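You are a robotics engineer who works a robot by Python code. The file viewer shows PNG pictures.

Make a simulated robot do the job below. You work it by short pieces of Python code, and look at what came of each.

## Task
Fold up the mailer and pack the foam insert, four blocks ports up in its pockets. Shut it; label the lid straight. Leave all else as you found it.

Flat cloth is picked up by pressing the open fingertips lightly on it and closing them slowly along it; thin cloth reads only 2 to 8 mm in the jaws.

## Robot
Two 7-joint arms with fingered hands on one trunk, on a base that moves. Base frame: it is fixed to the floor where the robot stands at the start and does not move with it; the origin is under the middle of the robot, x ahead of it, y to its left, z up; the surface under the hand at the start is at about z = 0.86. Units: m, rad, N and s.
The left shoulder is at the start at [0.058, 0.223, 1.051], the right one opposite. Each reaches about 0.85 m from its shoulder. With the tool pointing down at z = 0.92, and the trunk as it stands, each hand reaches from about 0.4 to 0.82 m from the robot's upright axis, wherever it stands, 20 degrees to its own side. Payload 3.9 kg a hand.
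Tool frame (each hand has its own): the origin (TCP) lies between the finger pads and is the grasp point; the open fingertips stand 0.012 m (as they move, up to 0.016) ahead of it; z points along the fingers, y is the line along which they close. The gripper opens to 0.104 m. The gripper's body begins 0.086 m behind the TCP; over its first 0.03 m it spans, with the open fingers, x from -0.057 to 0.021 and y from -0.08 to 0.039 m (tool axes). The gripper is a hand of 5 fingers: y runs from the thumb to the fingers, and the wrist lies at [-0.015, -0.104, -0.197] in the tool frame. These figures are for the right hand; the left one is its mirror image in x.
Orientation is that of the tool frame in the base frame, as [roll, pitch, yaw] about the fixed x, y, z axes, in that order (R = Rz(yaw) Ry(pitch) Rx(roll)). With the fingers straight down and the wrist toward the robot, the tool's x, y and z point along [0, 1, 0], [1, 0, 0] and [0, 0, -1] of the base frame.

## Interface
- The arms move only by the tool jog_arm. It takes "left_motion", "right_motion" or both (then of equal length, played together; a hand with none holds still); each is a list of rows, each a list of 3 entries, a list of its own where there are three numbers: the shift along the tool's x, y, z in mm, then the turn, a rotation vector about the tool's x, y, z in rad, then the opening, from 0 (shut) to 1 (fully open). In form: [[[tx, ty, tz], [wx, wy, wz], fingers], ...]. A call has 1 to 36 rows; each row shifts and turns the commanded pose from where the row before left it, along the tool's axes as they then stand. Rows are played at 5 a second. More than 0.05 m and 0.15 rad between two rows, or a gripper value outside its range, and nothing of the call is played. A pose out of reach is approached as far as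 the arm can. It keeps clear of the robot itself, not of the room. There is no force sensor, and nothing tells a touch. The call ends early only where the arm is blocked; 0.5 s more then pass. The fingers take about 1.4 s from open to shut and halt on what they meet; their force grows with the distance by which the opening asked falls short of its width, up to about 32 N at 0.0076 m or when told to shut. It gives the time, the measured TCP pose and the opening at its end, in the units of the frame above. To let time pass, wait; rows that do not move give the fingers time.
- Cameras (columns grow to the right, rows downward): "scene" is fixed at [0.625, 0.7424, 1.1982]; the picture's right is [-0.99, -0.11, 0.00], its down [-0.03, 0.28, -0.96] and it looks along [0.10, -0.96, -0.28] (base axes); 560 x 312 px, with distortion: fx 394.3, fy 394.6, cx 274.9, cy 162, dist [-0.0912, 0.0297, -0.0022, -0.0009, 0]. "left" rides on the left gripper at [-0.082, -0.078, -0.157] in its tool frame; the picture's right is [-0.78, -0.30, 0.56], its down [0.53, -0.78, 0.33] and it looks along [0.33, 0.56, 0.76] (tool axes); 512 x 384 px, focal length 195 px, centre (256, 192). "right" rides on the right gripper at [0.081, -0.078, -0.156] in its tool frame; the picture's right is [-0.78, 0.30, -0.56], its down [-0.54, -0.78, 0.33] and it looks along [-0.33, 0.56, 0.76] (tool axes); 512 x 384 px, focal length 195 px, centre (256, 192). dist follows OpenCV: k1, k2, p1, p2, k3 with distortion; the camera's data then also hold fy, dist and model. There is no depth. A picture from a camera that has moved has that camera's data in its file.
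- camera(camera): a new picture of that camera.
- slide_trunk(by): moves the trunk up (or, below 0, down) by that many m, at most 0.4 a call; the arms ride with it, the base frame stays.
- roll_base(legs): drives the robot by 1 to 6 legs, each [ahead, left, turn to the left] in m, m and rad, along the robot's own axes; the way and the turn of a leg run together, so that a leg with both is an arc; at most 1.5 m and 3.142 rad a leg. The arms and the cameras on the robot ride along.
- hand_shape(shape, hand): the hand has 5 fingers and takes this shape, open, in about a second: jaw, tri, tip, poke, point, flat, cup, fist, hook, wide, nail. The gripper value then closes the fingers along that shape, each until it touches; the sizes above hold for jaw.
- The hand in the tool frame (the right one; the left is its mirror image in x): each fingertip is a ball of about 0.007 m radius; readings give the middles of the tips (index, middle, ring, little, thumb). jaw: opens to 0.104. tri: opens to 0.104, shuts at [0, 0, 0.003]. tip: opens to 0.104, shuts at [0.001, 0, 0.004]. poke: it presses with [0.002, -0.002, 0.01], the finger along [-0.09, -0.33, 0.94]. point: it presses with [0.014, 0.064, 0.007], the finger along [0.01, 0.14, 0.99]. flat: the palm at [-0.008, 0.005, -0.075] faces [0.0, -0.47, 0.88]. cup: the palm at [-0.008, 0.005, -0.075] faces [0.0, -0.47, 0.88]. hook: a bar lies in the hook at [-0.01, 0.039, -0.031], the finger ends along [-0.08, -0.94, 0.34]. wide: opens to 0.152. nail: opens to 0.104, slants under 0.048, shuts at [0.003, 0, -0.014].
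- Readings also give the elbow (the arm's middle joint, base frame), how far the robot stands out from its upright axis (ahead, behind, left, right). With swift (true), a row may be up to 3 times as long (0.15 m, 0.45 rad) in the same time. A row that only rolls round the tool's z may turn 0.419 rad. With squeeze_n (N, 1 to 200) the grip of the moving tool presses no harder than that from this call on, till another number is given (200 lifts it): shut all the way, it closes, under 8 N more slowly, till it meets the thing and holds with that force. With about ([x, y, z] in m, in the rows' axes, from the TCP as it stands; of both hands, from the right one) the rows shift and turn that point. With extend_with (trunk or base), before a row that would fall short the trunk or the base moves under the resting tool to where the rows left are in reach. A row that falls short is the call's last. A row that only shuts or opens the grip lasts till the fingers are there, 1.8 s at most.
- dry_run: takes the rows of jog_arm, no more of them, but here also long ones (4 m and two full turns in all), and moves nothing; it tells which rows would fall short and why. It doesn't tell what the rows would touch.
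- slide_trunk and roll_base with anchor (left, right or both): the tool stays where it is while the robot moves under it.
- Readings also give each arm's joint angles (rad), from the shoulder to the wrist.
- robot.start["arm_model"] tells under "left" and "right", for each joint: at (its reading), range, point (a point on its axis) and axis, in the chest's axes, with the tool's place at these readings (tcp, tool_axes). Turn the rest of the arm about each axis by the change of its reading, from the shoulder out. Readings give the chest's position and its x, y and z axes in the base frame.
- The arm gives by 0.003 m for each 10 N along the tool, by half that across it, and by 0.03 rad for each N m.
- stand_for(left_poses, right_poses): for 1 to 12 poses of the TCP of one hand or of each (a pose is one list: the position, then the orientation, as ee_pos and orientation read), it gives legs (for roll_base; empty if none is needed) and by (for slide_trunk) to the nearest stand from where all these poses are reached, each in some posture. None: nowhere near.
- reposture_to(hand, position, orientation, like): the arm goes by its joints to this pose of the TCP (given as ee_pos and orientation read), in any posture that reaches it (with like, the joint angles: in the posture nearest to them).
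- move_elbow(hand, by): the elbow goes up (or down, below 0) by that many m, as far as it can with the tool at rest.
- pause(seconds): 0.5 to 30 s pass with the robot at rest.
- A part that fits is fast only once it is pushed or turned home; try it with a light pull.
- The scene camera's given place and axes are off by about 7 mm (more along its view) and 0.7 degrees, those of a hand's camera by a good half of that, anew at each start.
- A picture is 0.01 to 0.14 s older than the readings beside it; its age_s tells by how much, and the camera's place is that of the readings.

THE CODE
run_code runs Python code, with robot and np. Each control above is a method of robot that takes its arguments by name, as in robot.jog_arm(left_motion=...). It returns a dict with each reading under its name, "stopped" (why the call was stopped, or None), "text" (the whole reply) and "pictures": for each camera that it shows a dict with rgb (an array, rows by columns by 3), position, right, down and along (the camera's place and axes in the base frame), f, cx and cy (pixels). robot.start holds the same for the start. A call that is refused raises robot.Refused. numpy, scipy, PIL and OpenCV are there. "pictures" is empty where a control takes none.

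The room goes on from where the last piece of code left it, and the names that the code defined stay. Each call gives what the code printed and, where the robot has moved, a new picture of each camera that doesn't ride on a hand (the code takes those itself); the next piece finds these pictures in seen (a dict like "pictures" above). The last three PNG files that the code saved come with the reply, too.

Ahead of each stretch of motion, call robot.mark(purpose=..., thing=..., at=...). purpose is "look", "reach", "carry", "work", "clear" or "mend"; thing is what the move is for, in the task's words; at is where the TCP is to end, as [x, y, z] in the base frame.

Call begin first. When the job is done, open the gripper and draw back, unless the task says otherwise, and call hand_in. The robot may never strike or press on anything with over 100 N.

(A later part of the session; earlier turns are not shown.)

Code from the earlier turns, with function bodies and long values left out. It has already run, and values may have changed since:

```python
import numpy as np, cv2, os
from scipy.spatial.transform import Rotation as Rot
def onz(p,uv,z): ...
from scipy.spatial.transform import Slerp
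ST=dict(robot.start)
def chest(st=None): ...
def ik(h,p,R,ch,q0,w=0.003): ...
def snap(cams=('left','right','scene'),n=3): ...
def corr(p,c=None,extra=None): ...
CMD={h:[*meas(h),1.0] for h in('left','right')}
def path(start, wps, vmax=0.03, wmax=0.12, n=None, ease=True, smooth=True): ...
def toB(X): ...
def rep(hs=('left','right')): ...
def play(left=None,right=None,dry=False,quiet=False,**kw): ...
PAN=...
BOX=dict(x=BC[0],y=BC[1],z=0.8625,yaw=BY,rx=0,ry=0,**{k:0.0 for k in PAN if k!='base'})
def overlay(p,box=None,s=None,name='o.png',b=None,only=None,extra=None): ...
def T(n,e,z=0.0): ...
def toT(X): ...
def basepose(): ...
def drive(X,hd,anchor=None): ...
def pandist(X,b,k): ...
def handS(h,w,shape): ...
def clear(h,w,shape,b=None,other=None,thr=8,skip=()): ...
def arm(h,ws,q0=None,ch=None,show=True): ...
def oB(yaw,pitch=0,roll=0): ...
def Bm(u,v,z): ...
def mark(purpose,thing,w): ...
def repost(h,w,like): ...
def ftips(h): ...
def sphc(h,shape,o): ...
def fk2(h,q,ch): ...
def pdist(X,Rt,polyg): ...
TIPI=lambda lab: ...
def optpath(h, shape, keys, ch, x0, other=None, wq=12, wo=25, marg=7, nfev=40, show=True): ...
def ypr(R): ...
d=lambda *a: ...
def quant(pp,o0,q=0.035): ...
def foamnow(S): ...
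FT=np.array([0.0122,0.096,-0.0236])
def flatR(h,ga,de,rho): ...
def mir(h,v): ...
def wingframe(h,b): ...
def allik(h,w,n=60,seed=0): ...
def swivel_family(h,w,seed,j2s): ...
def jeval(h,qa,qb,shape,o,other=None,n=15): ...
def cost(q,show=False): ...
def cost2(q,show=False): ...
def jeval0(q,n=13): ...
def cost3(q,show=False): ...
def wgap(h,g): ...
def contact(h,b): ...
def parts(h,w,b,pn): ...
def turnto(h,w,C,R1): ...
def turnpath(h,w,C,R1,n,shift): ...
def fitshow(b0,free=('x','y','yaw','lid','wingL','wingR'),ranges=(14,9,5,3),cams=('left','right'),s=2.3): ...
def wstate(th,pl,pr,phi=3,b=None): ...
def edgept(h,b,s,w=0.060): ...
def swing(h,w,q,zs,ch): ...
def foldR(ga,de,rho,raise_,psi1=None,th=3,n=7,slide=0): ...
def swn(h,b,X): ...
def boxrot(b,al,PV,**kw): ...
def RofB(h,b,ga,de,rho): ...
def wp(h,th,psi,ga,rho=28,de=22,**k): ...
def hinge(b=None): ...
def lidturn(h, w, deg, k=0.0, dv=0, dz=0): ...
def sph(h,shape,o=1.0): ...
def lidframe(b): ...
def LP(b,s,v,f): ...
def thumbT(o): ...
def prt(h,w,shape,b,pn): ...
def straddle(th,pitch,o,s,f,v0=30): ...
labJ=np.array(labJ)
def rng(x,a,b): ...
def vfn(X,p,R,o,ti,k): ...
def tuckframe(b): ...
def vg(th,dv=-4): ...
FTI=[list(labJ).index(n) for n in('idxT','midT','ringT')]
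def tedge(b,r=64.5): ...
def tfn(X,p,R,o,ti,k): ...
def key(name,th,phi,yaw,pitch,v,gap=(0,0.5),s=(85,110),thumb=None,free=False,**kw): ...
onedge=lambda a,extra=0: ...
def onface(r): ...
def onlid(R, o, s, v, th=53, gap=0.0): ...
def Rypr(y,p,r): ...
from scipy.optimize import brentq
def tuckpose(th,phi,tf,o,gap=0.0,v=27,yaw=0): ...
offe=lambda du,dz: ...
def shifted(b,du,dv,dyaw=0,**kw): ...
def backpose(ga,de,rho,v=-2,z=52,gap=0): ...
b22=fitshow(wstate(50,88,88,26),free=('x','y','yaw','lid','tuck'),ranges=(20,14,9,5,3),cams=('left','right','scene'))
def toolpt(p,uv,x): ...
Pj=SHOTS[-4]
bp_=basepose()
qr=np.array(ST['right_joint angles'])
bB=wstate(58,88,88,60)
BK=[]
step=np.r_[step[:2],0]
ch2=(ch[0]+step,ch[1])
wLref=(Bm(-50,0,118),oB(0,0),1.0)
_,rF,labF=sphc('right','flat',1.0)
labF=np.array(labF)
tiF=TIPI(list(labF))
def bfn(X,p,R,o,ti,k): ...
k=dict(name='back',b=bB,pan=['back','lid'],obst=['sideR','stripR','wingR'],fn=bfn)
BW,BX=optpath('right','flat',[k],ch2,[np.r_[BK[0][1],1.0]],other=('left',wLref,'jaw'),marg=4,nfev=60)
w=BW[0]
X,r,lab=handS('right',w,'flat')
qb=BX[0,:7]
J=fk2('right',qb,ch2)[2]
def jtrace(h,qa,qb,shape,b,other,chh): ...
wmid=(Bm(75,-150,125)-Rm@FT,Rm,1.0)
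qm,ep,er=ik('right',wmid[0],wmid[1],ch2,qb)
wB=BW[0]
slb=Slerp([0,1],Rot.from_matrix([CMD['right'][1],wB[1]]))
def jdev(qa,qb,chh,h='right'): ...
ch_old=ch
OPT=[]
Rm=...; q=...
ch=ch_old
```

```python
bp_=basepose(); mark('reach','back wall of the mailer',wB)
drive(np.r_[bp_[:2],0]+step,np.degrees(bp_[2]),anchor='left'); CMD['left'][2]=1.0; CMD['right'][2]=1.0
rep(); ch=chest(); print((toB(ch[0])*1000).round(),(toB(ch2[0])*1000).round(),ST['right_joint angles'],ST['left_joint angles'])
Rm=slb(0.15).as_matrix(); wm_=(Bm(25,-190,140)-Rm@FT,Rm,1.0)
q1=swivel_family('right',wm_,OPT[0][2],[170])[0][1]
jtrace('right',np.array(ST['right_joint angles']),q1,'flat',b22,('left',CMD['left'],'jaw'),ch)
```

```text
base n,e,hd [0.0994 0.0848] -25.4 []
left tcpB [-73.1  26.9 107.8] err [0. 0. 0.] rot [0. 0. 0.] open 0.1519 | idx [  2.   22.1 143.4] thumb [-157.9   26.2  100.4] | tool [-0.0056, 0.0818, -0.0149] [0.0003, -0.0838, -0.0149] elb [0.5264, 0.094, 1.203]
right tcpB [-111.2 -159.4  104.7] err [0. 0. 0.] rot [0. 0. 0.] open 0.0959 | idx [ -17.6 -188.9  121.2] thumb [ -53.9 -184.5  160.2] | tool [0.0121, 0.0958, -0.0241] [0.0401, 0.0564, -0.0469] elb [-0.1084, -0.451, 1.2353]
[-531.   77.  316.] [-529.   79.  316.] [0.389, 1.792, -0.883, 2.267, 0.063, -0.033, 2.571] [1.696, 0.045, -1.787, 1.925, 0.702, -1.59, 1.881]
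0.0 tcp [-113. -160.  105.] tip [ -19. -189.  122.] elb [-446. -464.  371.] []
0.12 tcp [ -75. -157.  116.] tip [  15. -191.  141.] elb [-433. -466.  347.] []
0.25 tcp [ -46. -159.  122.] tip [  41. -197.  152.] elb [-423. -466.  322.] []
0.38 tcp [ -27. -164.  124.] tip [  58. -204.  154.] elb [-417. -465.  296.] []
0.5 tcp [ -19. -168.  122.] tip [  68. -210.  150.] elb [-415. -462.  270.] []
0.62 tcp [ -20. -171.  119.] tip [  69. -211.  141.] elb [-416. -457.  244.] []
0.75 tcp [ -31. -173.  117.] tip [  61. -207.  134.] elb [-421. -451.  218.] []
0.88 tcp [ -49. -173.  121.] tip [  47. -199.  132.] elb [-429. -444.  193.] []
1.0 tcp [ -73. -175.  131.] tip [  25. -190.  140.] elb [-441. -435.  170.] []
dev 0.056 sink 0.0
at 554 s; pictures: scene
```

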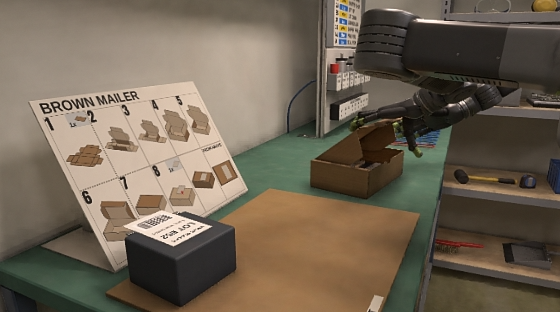

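```python
Rm=slb(0.22).as_matrix(); wm_=(Bm(42,-186,138)-Rm@FT,Rm,1.0); q1=swivel_family('right',wm_,q1,[175])[0][1]
repost('right',wm_,q1)
P=snap(); b23=fitshow(wstate(51,88,88,25),free=('x','y','yaw','lid','tuck'),ranges=(14,9,5,3),cams=('left','right'))
O2,ls,lv,lf=lidframe(b23); print('fingers s,v,f',((ftips('left')-O2)@np.array([ls,lv,lf]).T*1000).round(1).tolist(),'edge',(toB(tedge(b23,62))*1000).round(1))
```

```text
right tcpB [ -57.7 -177.3  131.2] err [0. 0. 0.] rot [0. 0. 0.] open 0.0959 | idx [  41.2 -186.   137.7] thumb [   9.  -188.3  180.3] | tool [0.0121, 0.0958, -0.0241] [0.0401, 0.0564, -0.0469] elb [-0.0662, -0.4415, 1.0414]
[0.066, 1.127, 0.134, 1.915, 1.716, -1.059, 0.672] []
{'x': 0.5122, 'y': -0.2897, 'yaw': -31.3, 'lid': 53.6, 'tuck': 24.6} n 197 med 0.43 centre n,e [ 0.5794 -0.1031]
box shift u,v [ 0.6 -1.2] theta 52.3
fingers s,v,f [[106.3, 22.2, -13.2], [104.2, 38.8, -12.5], [107.4, 54.8, -15.5], [127.0, 72.5, -22.8], [206.6, 26.4, 118.6]] edge [-99.7  -1.3 174.9]
at 558 s; pictures: scene, r.png, l.png
```

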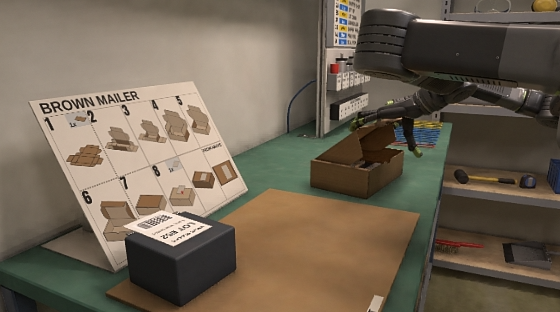

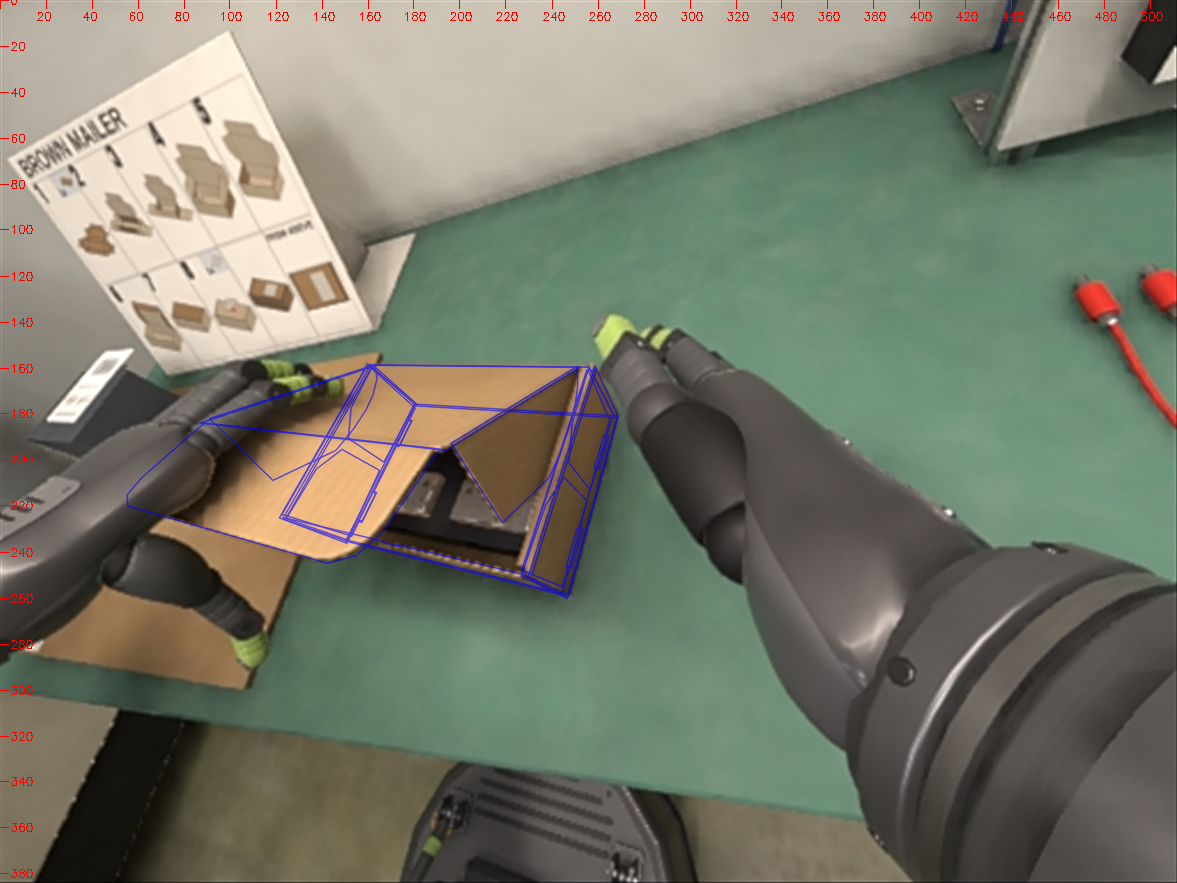

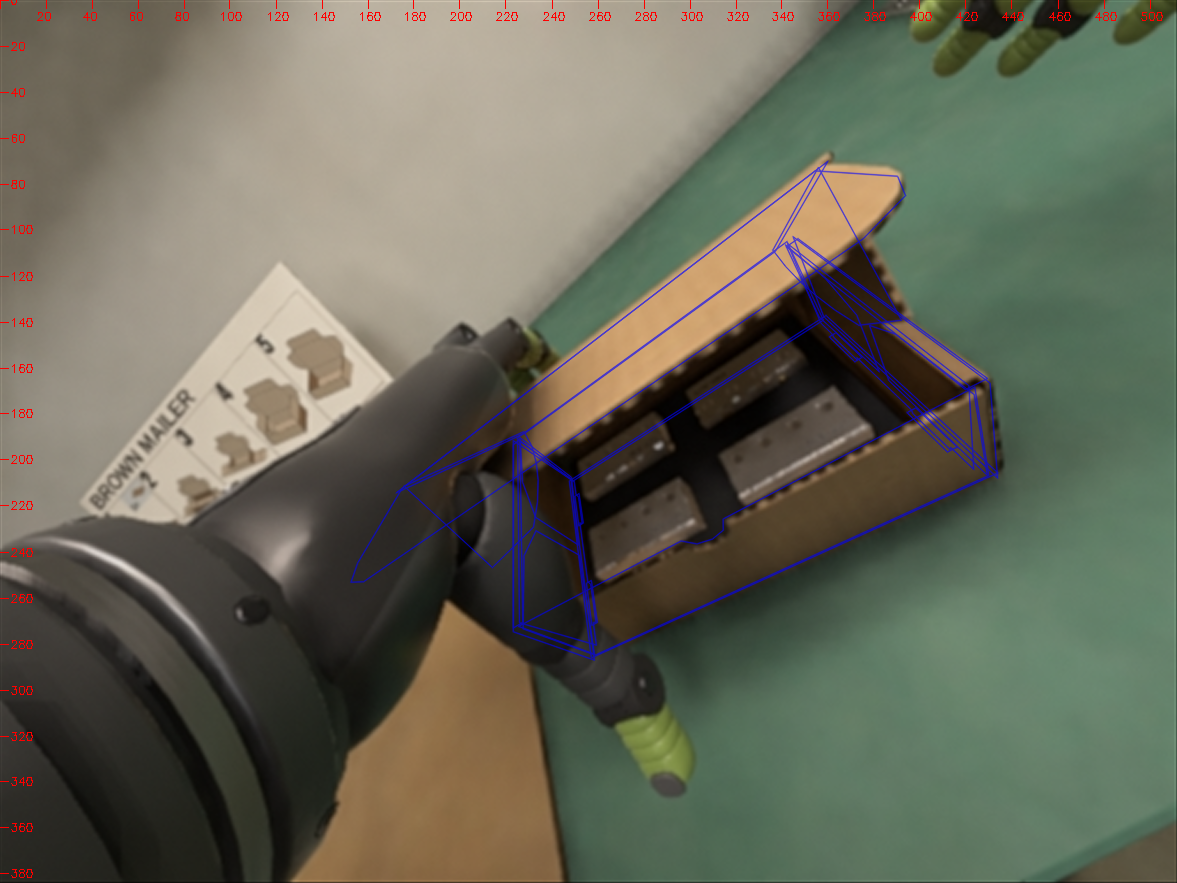

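```python
_sph_j=sph
def sph(h,shape,o=1.0):
    if shape!='wide': return _sph_j(h,shape,o)
    mm=o*152
    if mm<=104: return _sph_j(h,'jaw',mm/104)
    C,r,lab=_sph_j('right','jaw',1.0); C=C.copy(); t=(mm-104)/48; la=np.array(lab)
    def move(labels,dl):
        j=[i for i,l in enumerate(lab) if l in labels]
        for i,x in zip(j,dl): C[i]+=np.array([0,x[0]*t,x[1]*(0.45*t+0.55*t*t)])/1000
    for nm in('idx','mid','ring','lit'):
        tipd,dipd,pipd=np.array([23,-18.]),np.array([17,-19.]),np.array([3,-18.])
        move((nm+'T',nm,nm+'P'),[tipd]+list(np.linspace(tipd,dipd,3))+list(np.linspace(dipd,pipd,4))+list(np.linspace(pipd,[0,0],5)))
    tipd,ipd,mcd=np.array([-23.8,-17.4]),np.array([-12,-10.]),np.array([-4,-5.])
    move(('thT','th','thP'),[tipd]+list(np.linspace(tipd,ipd,3))+list(np.linspace(ipd,mcd,4))+list(np.linspace(mcd,[0,0],4)))
    if h=='left': C=C*[-1,1,1]
    return C,r,lab
iT=list(labJ).index('thT')
def tuckpose2(th,phi,tf,o,gap=0.0,v=0,eb=(0,0.3,2)):
    b=wstate(th,88,88,phi); T_=tf(b)+d(0,v,0); C=sph('left','wide',o)[0]; O2,ls,lv,lf=lidframe(b)
    def g(pt):
        R=oB(0,pt); p=T_-R@C[iT]; return (-((p+C[FTI]@R.T-O2)@lf)*1000-8.25).min()-gap
    pt=brentq(g,-50,45); R=oB(0,pt); return (T_-R@C[iT]-d(*eb),R,o)
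wpre=tuckpose2(53,25,offe(-17,-3),0.8,gap=2)
w=tuple(CMD['left']); Rm=Slerp([0,1],Rot.from_matrix([w[1],wpre[1]]))
PL=quant(path(w,[((w[0]+wpre[0])/2+d(-4,3,5),Rm(0.5).as_matrix(),0.96),wpre],n=9),1.0)
b=wstate(52.5,88,88,25)
wBg=(wB[0]+d(-0.5,0,0),wB[1],1.0)
KR=[(Bm(112,-130,100)-slb(0.6).as_matrix()@FT,slb(0.6).as_matrix(),1.0),(wB[0]+d(20,-40,14),slb(0.92).as_matrix(),1.0),(wB[0]+d(9,-6,2),wB[1],1.0),wBg]
PR=path(CMD['right'],KR,0.028,0.12); n=len(PR); PL=[PL[0]]*0+PL+[PL[-1]]*(n-len(PL))
for a,c in zip(PL,PR): print(ypr(a[1]).round(),round(a[2],2),clear('left',a,'wide',b,other=('right',c,'flat'),thr=8),'|',(toB(c[0]+c[1]@FT)*1000).round(),clear('right',c,'flat',b,thr=14))
r=play(left=PL,right=PR,dry=True)
```

```text
[ 1. 14.  0.] 1.0 ['lid:midT 6'] | [  49. -184.  135.] []
[ 1. 10.  0.] 1.0 [] | [  68. -176.  127.] []
[0. 6. 0.] 1.0 [] | [  87. -162.  117.] []
[0. 2. 0.] 1.0 [] | [ 102. -145.  107.] []
[ 0. -2.  0.] 0.94 [] | [ 114. -127.   99.] []
[ 0. -7.  0.] 0.9 ['lid:midT 6', 'tuck:th 6'] | [ 120. -102.   91.] []
[  0. -11.   0.] 0.85 ['lid:midT 3', 'tuck:th 3'] | [120. -70.  84.] []
[  0. -14.   0.] 0.8 ['lid:midT -1', 'tuck:th -2'] | [114. -40.  76.] []
[ -0. -16.   0.] 0.8 ['lid:midT -0', 'tuck:th -1'] | [105. -13.  66.] []
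[ -0. -16.   0.] 0.8 ['lid:midT -0', 'tuck:th -1'] | [93.  6. 59.] ['back:litP 6', 'lid:litP 6', 'earBR:litP 13', 'wingR:litP 11', 'stripR:litP 13', 'inR:litP 14']
[ -0. -16.   0.] 0.8 ['lid:midT -0', 'tuck:th -1'] | [87.  9. 58.] ['back:litP -1', 'lid:litP -0', 'earBR:litP 10', 'wingR:litP 6', 'sideR:litP 12', 'stripR:litP 9', 'inR:litP 9']
11 rows: ['every row is in reach']
at 558 s; pictures: scene
```

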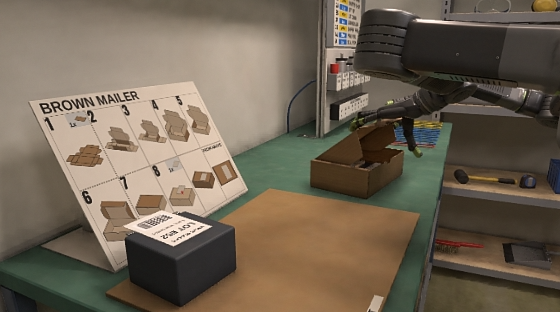

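```python
wpre=tuckpose2(53,25,offe(-21,-2),0.8,gap=2,v=-4)
PL=quant(path(w,[((w[0]+wpre[0])/2+d(-4,3,5),Rm(0.5).as_matrix(),0.96),wpre],n=10),1.0)
mark('reach','back wall and tuck flap of the mailer',wB)
play(left=PL,right=PR+[PR[-1]])
print(ST['left_fingertips'],(toB(ftips('right'))*1000).round().tolist())
P=snap(); b24=fitshow(wstate(52.5,88,88,25),free=('x','y','yaw','lid','tuck'),ranges=(10,6,3),cams=('left','right'))
O2,ls,lv,lf=lidframe(b24); print('fingers s,v,f',((ftips('left')-O2)@np.array([ls,lv,lf]).T*1000).round(1).tolist(),'edge',(toB(tedge(b24,62))*1000).round(1))
print(sph('left','wide',0.8)[0][[0,iT]].round(4))
overlay(P['scene'],box=(290,80,450,210),name='s.png',s=6,b=b24);
```

```text
left tcpB [-56.   -4.  146.8] err [ 0.8  0.3 -2. ] rot [-0.2 -0.3 -0.2] open 0.1227 | idx [ 12.2 -10.2 132. ] thumb [-122.1   -5.3  167.5] | tool [-0.006, 0.0697, -0.003] [-0.0015, -0.0692, -0.0032] elb [0.5109, 0.0699, 1.2125]
right tcpB [ 13.1 -51.4  87.3] err [-0.6  0.8 -0.6] rot [-0.3  0.4 -0.1] open 0.0959 | idx [86.6  8.6 57.2] thumb [ 79.6  -5.2 108.3] | tool [0.0121, 0.0958, -0.0241] [0.0401, 0.0564, -0.0469] elb [0.2284, -0.401, 1.053]
[[-0.006, 0.0697, -0.003], [0.011, 0.0688, -0.0006], [0.0272, 0.068, -0.0049], [0.043, 0.0661, -0.0251], [-0.0015, -0.0692, -0.0032]] [[87.0, 9.0, 57.0], [92.0, 0.0, 33.0], [92.0, -21.0, 24.0], [91.0, -54.0, 25.0], [80.0, -5.0, 108.0]]
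{'x': 0.5112, 'y': -0.2891, 'yaw': -31.0, 'lid': 54.6, 'tuck': 22.1} n 92 med 0.52 centre n,e [ 0.5782 -0.1029]
box shift u,v [-0.6 -1.3] theta 53.3
fingers s,v,f [[90.5, -9.0, -12.1], [90.3, 8.0, -9.6], [92.5, 24.2, -13.4], [101.8, 40.0, -31.5], [219.3, -3.3, 39.7]] edge [-102.1   -1.9  174.4]
[[-0.006   0.0674 -0.0008]
 [-0.     -0.0687 -0.0017]]
at 561 s; pictures: scene, r.png, l.png, s.png
```

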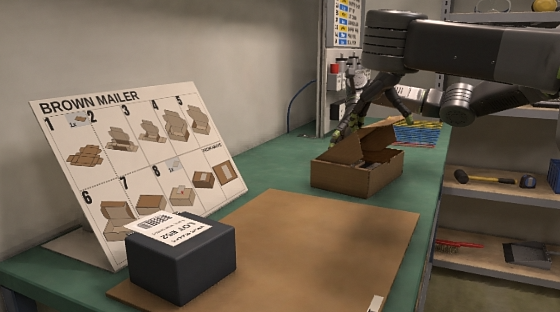

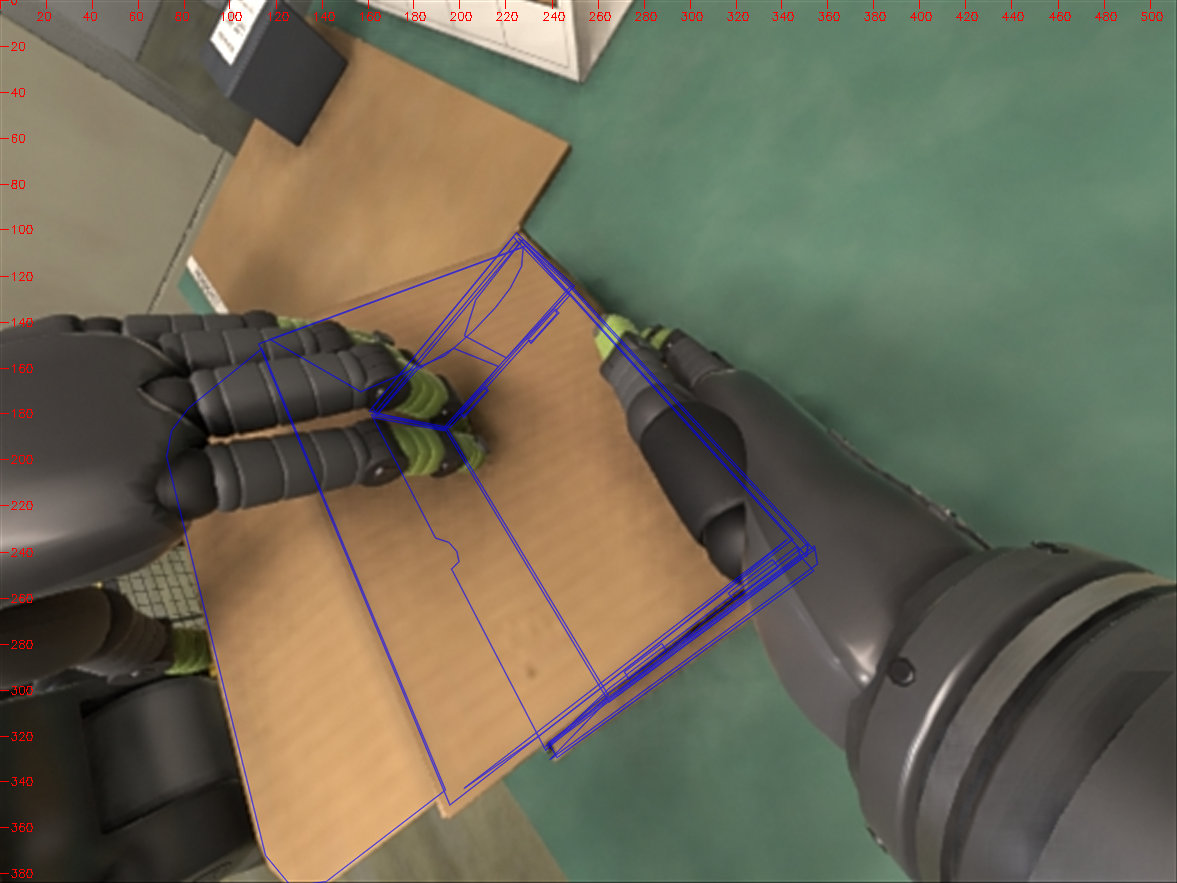

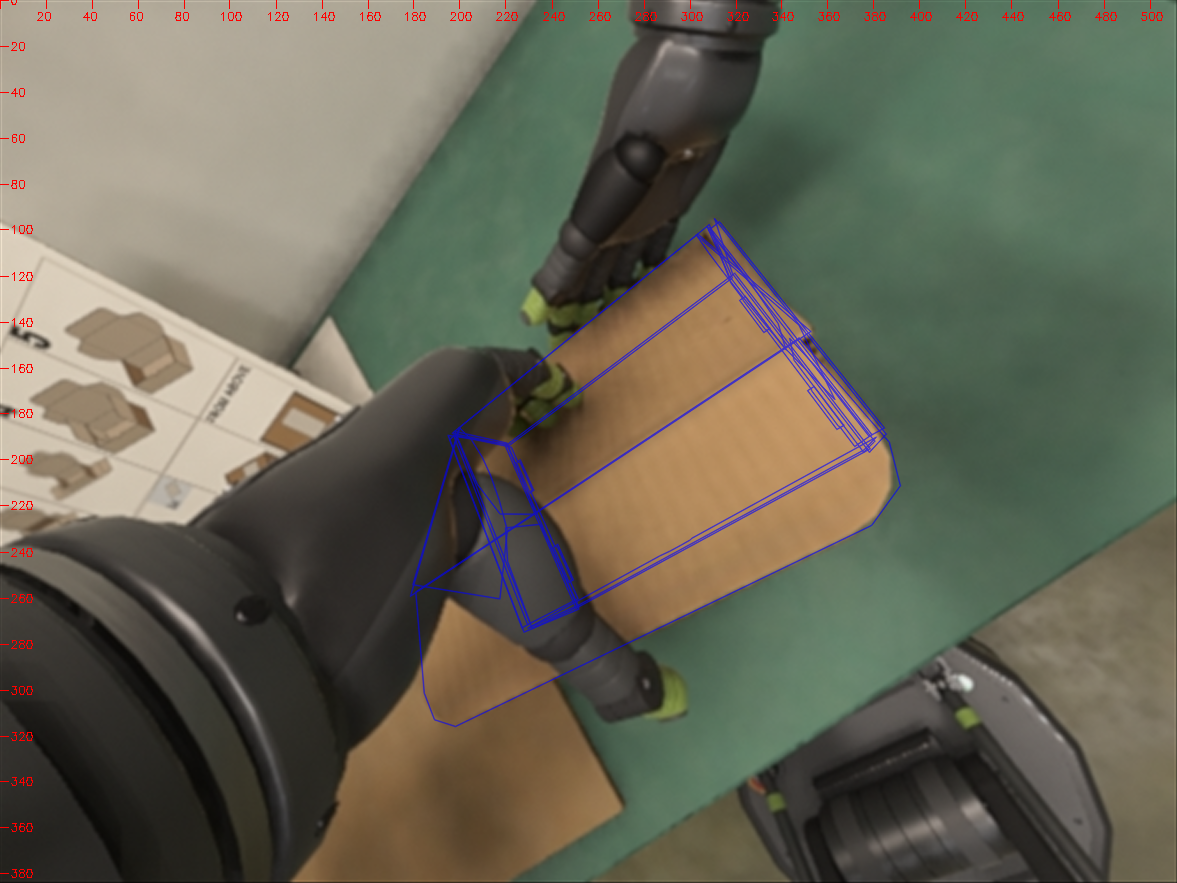

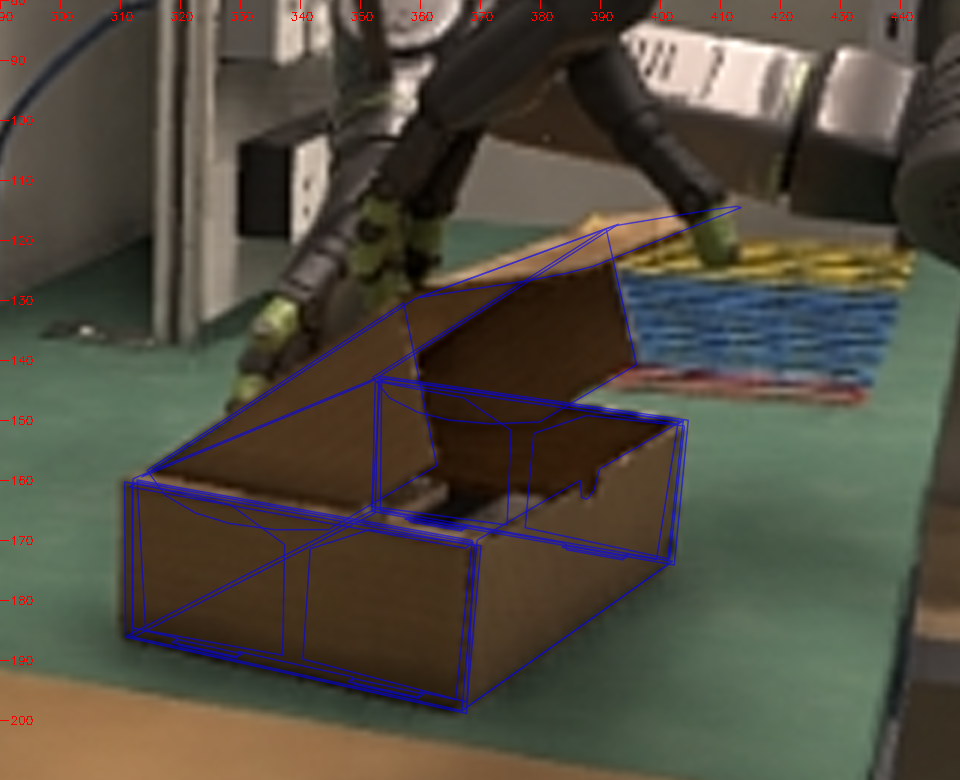

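```python
KS=[(53,24,offe(-12,-3)),(53,26,offe(-7.5,-3)),(53.3,33,offe(-6,-3)),(53.6,42,offe(-5,-3)),(54,51,offe(-4,-3)),(54.3,60,offe(-3.5,-3)),(54.6,69,offe(-3.5,-2.5)),(55,78,offe(-3.5,-2))]
PB=[tuckpose2(th,phi,tf,0.8,gap=2.5,v=-4,eb=(0,0.3,-1+0.4*i)) for i,(th,phi,tf) in enumerate(KS)]
for (th,phi,_),w in zip(KS,PB):
    X,r,lab=handS('left',w,'wide'); print(phi,ypr(w[1]).round(),(toB(X[iT])*1000).round(1),(toB(X[0])*1000).round(),clear('left',w,'wide',wstate(th,88,88,phi),other=('right',CMD['right'],'flat'),thr=10))
r=play(left=PB,dry=True); assert 'every row' in r['text']
mark('work','tuck flap of the lid',PB[-1])
play(left=PB); rep(['right'])
print(ST['left_fingertips'],(toB(ftips('right'))*1000).round().tolist())
P=snap(); b25=fitshow(shifted(wstate(55,88,88,70),2,0),free=('x','y','yaw','lid','tuck'),ranges=(16,10,6,3),cams=('left','right','scene'))
O2,ls,lv,lf=lidframe(b25); print('fingers s,v,f',((ftips('left')-O2)@np.array([ls,lv,lf]).T*1000).round(1).tolist(),'edge',(toB(tedge(b25,62))*1000).round(1))
overlay(P['scene'],box=(290,80,450,210),name='s.png',s=6,b=b25);
```

```text
24 [ -0. -17.   0.] [-113.4   -4.3  171.4] [ 16. -10. 130.] ['lid:midT 3', 'tuck:th -3']
26 [ -0. -18.   0.] [-109.4   -4.3  168.9] [ 20. -10. 127.] ['lid:midT 3', 'tuck:th -4']
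33 [  0. -15.   0.] [-109.6   -4.3  160. ] [ 22. -10. 124.] ['lid:midT 3', 'tuck:th -5']
42 [  0. -11.   0.] [-109.1   -4.3  148.9] [ 24. -10. 122.] ['lid:midT 2', 'tuck:th -6']
51 [-0. -8.  0.] [-107.1   -4.3  137.7] [ 28. -10. 118.] ['lid:midT 2', 'tuck:th -6']
60 [ 0. -5.  0.] [-103.9   -4.3  127.1] [ 32. -10. 114.] ['lid:midT 2', 'tuck:th -6', 'HAND:idx-th 22']
69 [ 0. -3.  0.] [-99.6  -4.3 117.7] [ 36. -10. 110.] ['lid:midT 1', 'tuck:th -6', 'HAND:idx-th 18']
78 [-0. -1.  0.] [-94.1  -4.3 108.8] [ 42. -10. 105.] ['lid:midT 1', 'tuck:th -6', 'HAND:idx-th 13']
8 rows: ['every row is in reach']
left tcpB [-24.5  -6.3 107.4] err [ 0.9 -2.   1.6] rot [-0.2 -0.6 -0.3] open 0.121 | idx [ 42.3 -13.3 108.8] thumb [-90.9  -6.6 109.6] | tool [-0.0067, 0.0668, -0.002] [-0.0007, -0.0664, -0.0016] elb [0.5126, 0.0716, 1.185]
right tcpB [ 15.9 -51.9  87.7] err [ 2.2  0.3 -0.2] rot [-0.4  0.1 -0. ] open 0.0 | idx [93.4  8.7 57.9] thumb [ 82.2  -5.6 109.1] | tool [0.0119, 0.0984, -0.0272] [0.0401, 0.0564, -0.0469] elb [0.2278, -0.4023, 1.0534]
[[-0.0067, 0.0668, -0.002], [0.011, 0.0688, -0.0006], [0.0278, 0.065, -0.0028], [0.0432, 0.0601, -0.0216], [-0.0007, -0.0664, -0.0016]] [[93.0, 9.0, 58.0], [95.0, -0.0, 33.0], [95.0, -21.0, 24.0], [96.0, -55.0, 26.0], [82.0, -6.0, 109.0]]
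{'x': 0.5182, 'y': -0.2936, 'yaw': -30.0, 'lid': 54.5, 'tuck': 72.4} n 284 med 0.39 centre n,e [ 0.5863 -0.1048]
box shift u,v [ 7.7 -1.5] theta 53.2
fingers s,v,f [[59.4, -12.6, -6.2], [56.5, 5.0, -6.6], [60.6, 21.9, -6.5], [75.3, 37.4, -19.0], [166.2, -2.8, 72.9]] edge [-85.   -3.7 122.8]
at 563 s; pictures: scene, r.png, l.png, s.png
```

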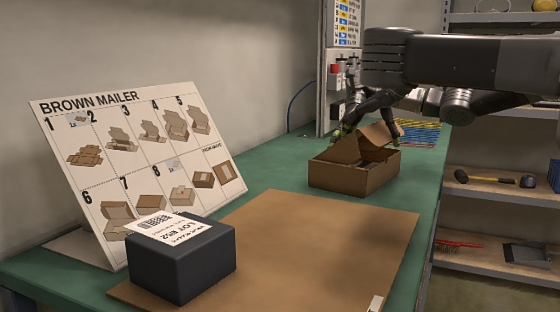

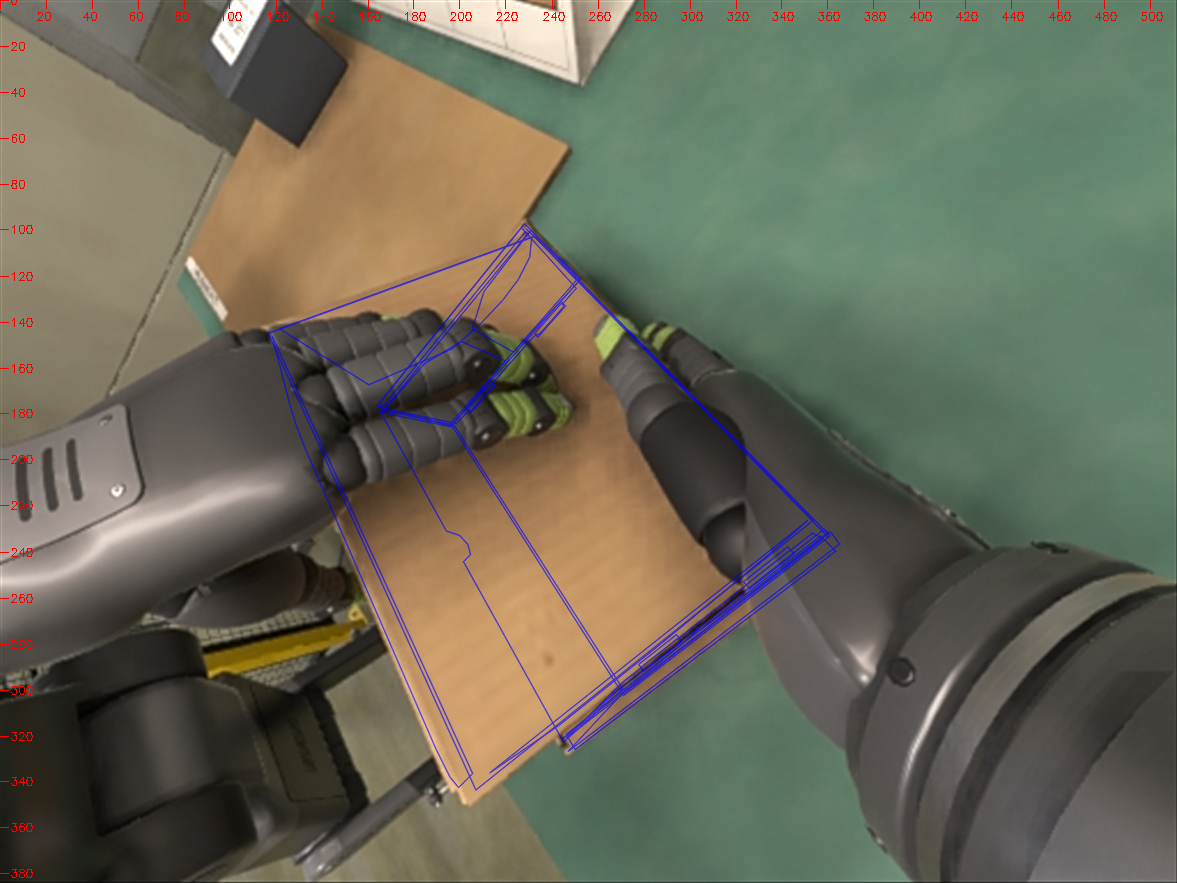

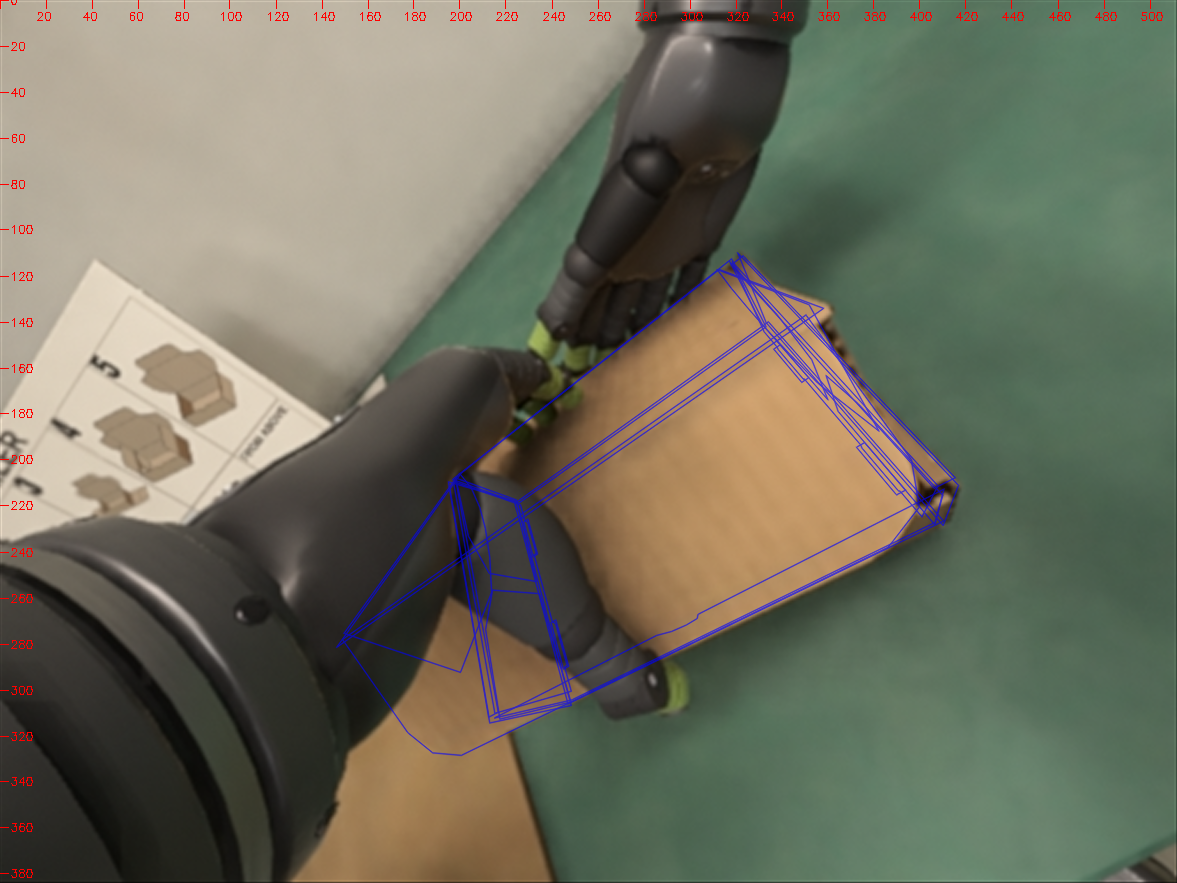

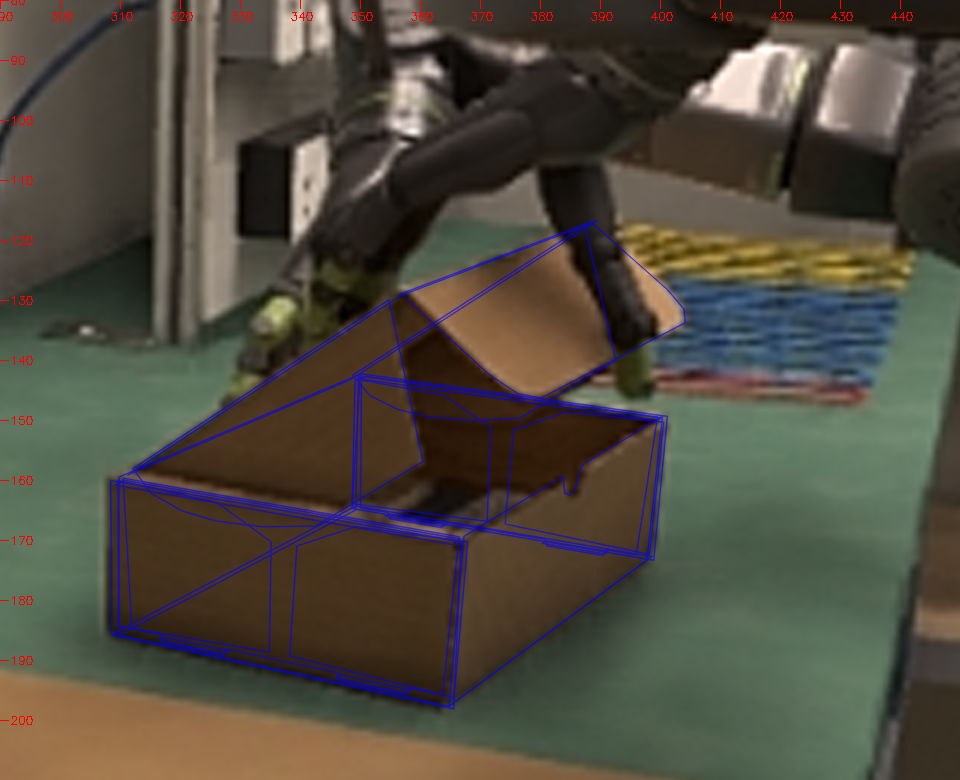

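```python
import inspect
print(b25); print(BOX)
P=snap()
rep()
for c in ('left','right','scene'):
    overlay(P[c],b=b25,name=c+'.png',only=['lid','tuck','front'] if 'front' in PAN else None)
print(list(PAN))
```

```text
(pics, free, b=None, ranges=(14, 9, 5, 3), apply=True, pw=0.15)
(h, w, shape, b=None, other=None, thr=8, skip=())
(h, w, shape)
{'x': np.float64(0.518181280971046), 'y': np.float64(-0.29355895009282224), 'z': 0.8625, 'yaw': np.float64(-29.956158738826513), 'rx': 0, 'ry': 0, 'front': 88.5, 'back': 88.7, 'lid': np.float64(54.45552208252944), 'tuck': np.float64(72.3929595534594), 'earFL': 90, 'earBL': 90, 'wingL': 88, 'sideL': np.float64(87.52418265736414), 'stripL': 90, 'inL': 90, 'earFR': 90, 'earBR': 90, 'wingR': 88, 'sideR': np.float64(87.82831898998988), 'stripR': 90, 'inR': 90}
{'x': np.float64(0.5123922873439148), 'y': np.float64(-0.2883003601489469), 'z': 0.8625, 'yaw': np.float64(-31.336127357937478), 'rx': 0, 'ry': 0, 'front': 88.5, 'back': 88.7, 'lid': -2.2, 'tuck': 0, 'earFL': 90, 'earBL': 90, 'wingL': 0, 'sideL': np.float64(87.52418265736414), 'stripL': 90, 'inL': 90, 'earFR': 90, 'earBR': 90, 'wingR': 0, 'sideR': np.float64(87.82831898998988), 'stripR': 90, 'inR': 90}
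left tcpB [-24.5  -6.3 107.4] err [ 0.9 -2.   1.6] rot [-0.2 -0.6 -0.3] open 0.121 | idx [ 42.3 -13.3 108.8] thumb [-90.9  -6.6 109.6] | tool [-0.0067, 0.0668, -0.002] [-0.0007, -0.0664, -0.0016] elb [0.5126, 0.0716, 1.185]
right tcpB [ 15.9 -51.9  87.7] err [ 2.2  0.3 -0.2] rot [-0.4  0.1 -0. ] open 0.0 | idx [93.4  8.7 57.9] thumb [ 82.2  -5.6 109.1] | tool [0.0119, 0.0984, -0.0272] [0.0401, 0.0564, -0.0469] elb [0.2278, -0.4023, 1.0534]
['base', 'front', 'back', 'lid', 'tuck', 'earFL', 'earBL', 'wingL', 'sideL', 'stripL', 'inL', 'earFR', 'earBR', 'wingR', 'sideR', 'stripR', 'inR']
at 563 s; pictures: left.png, right.png, scene.png
```

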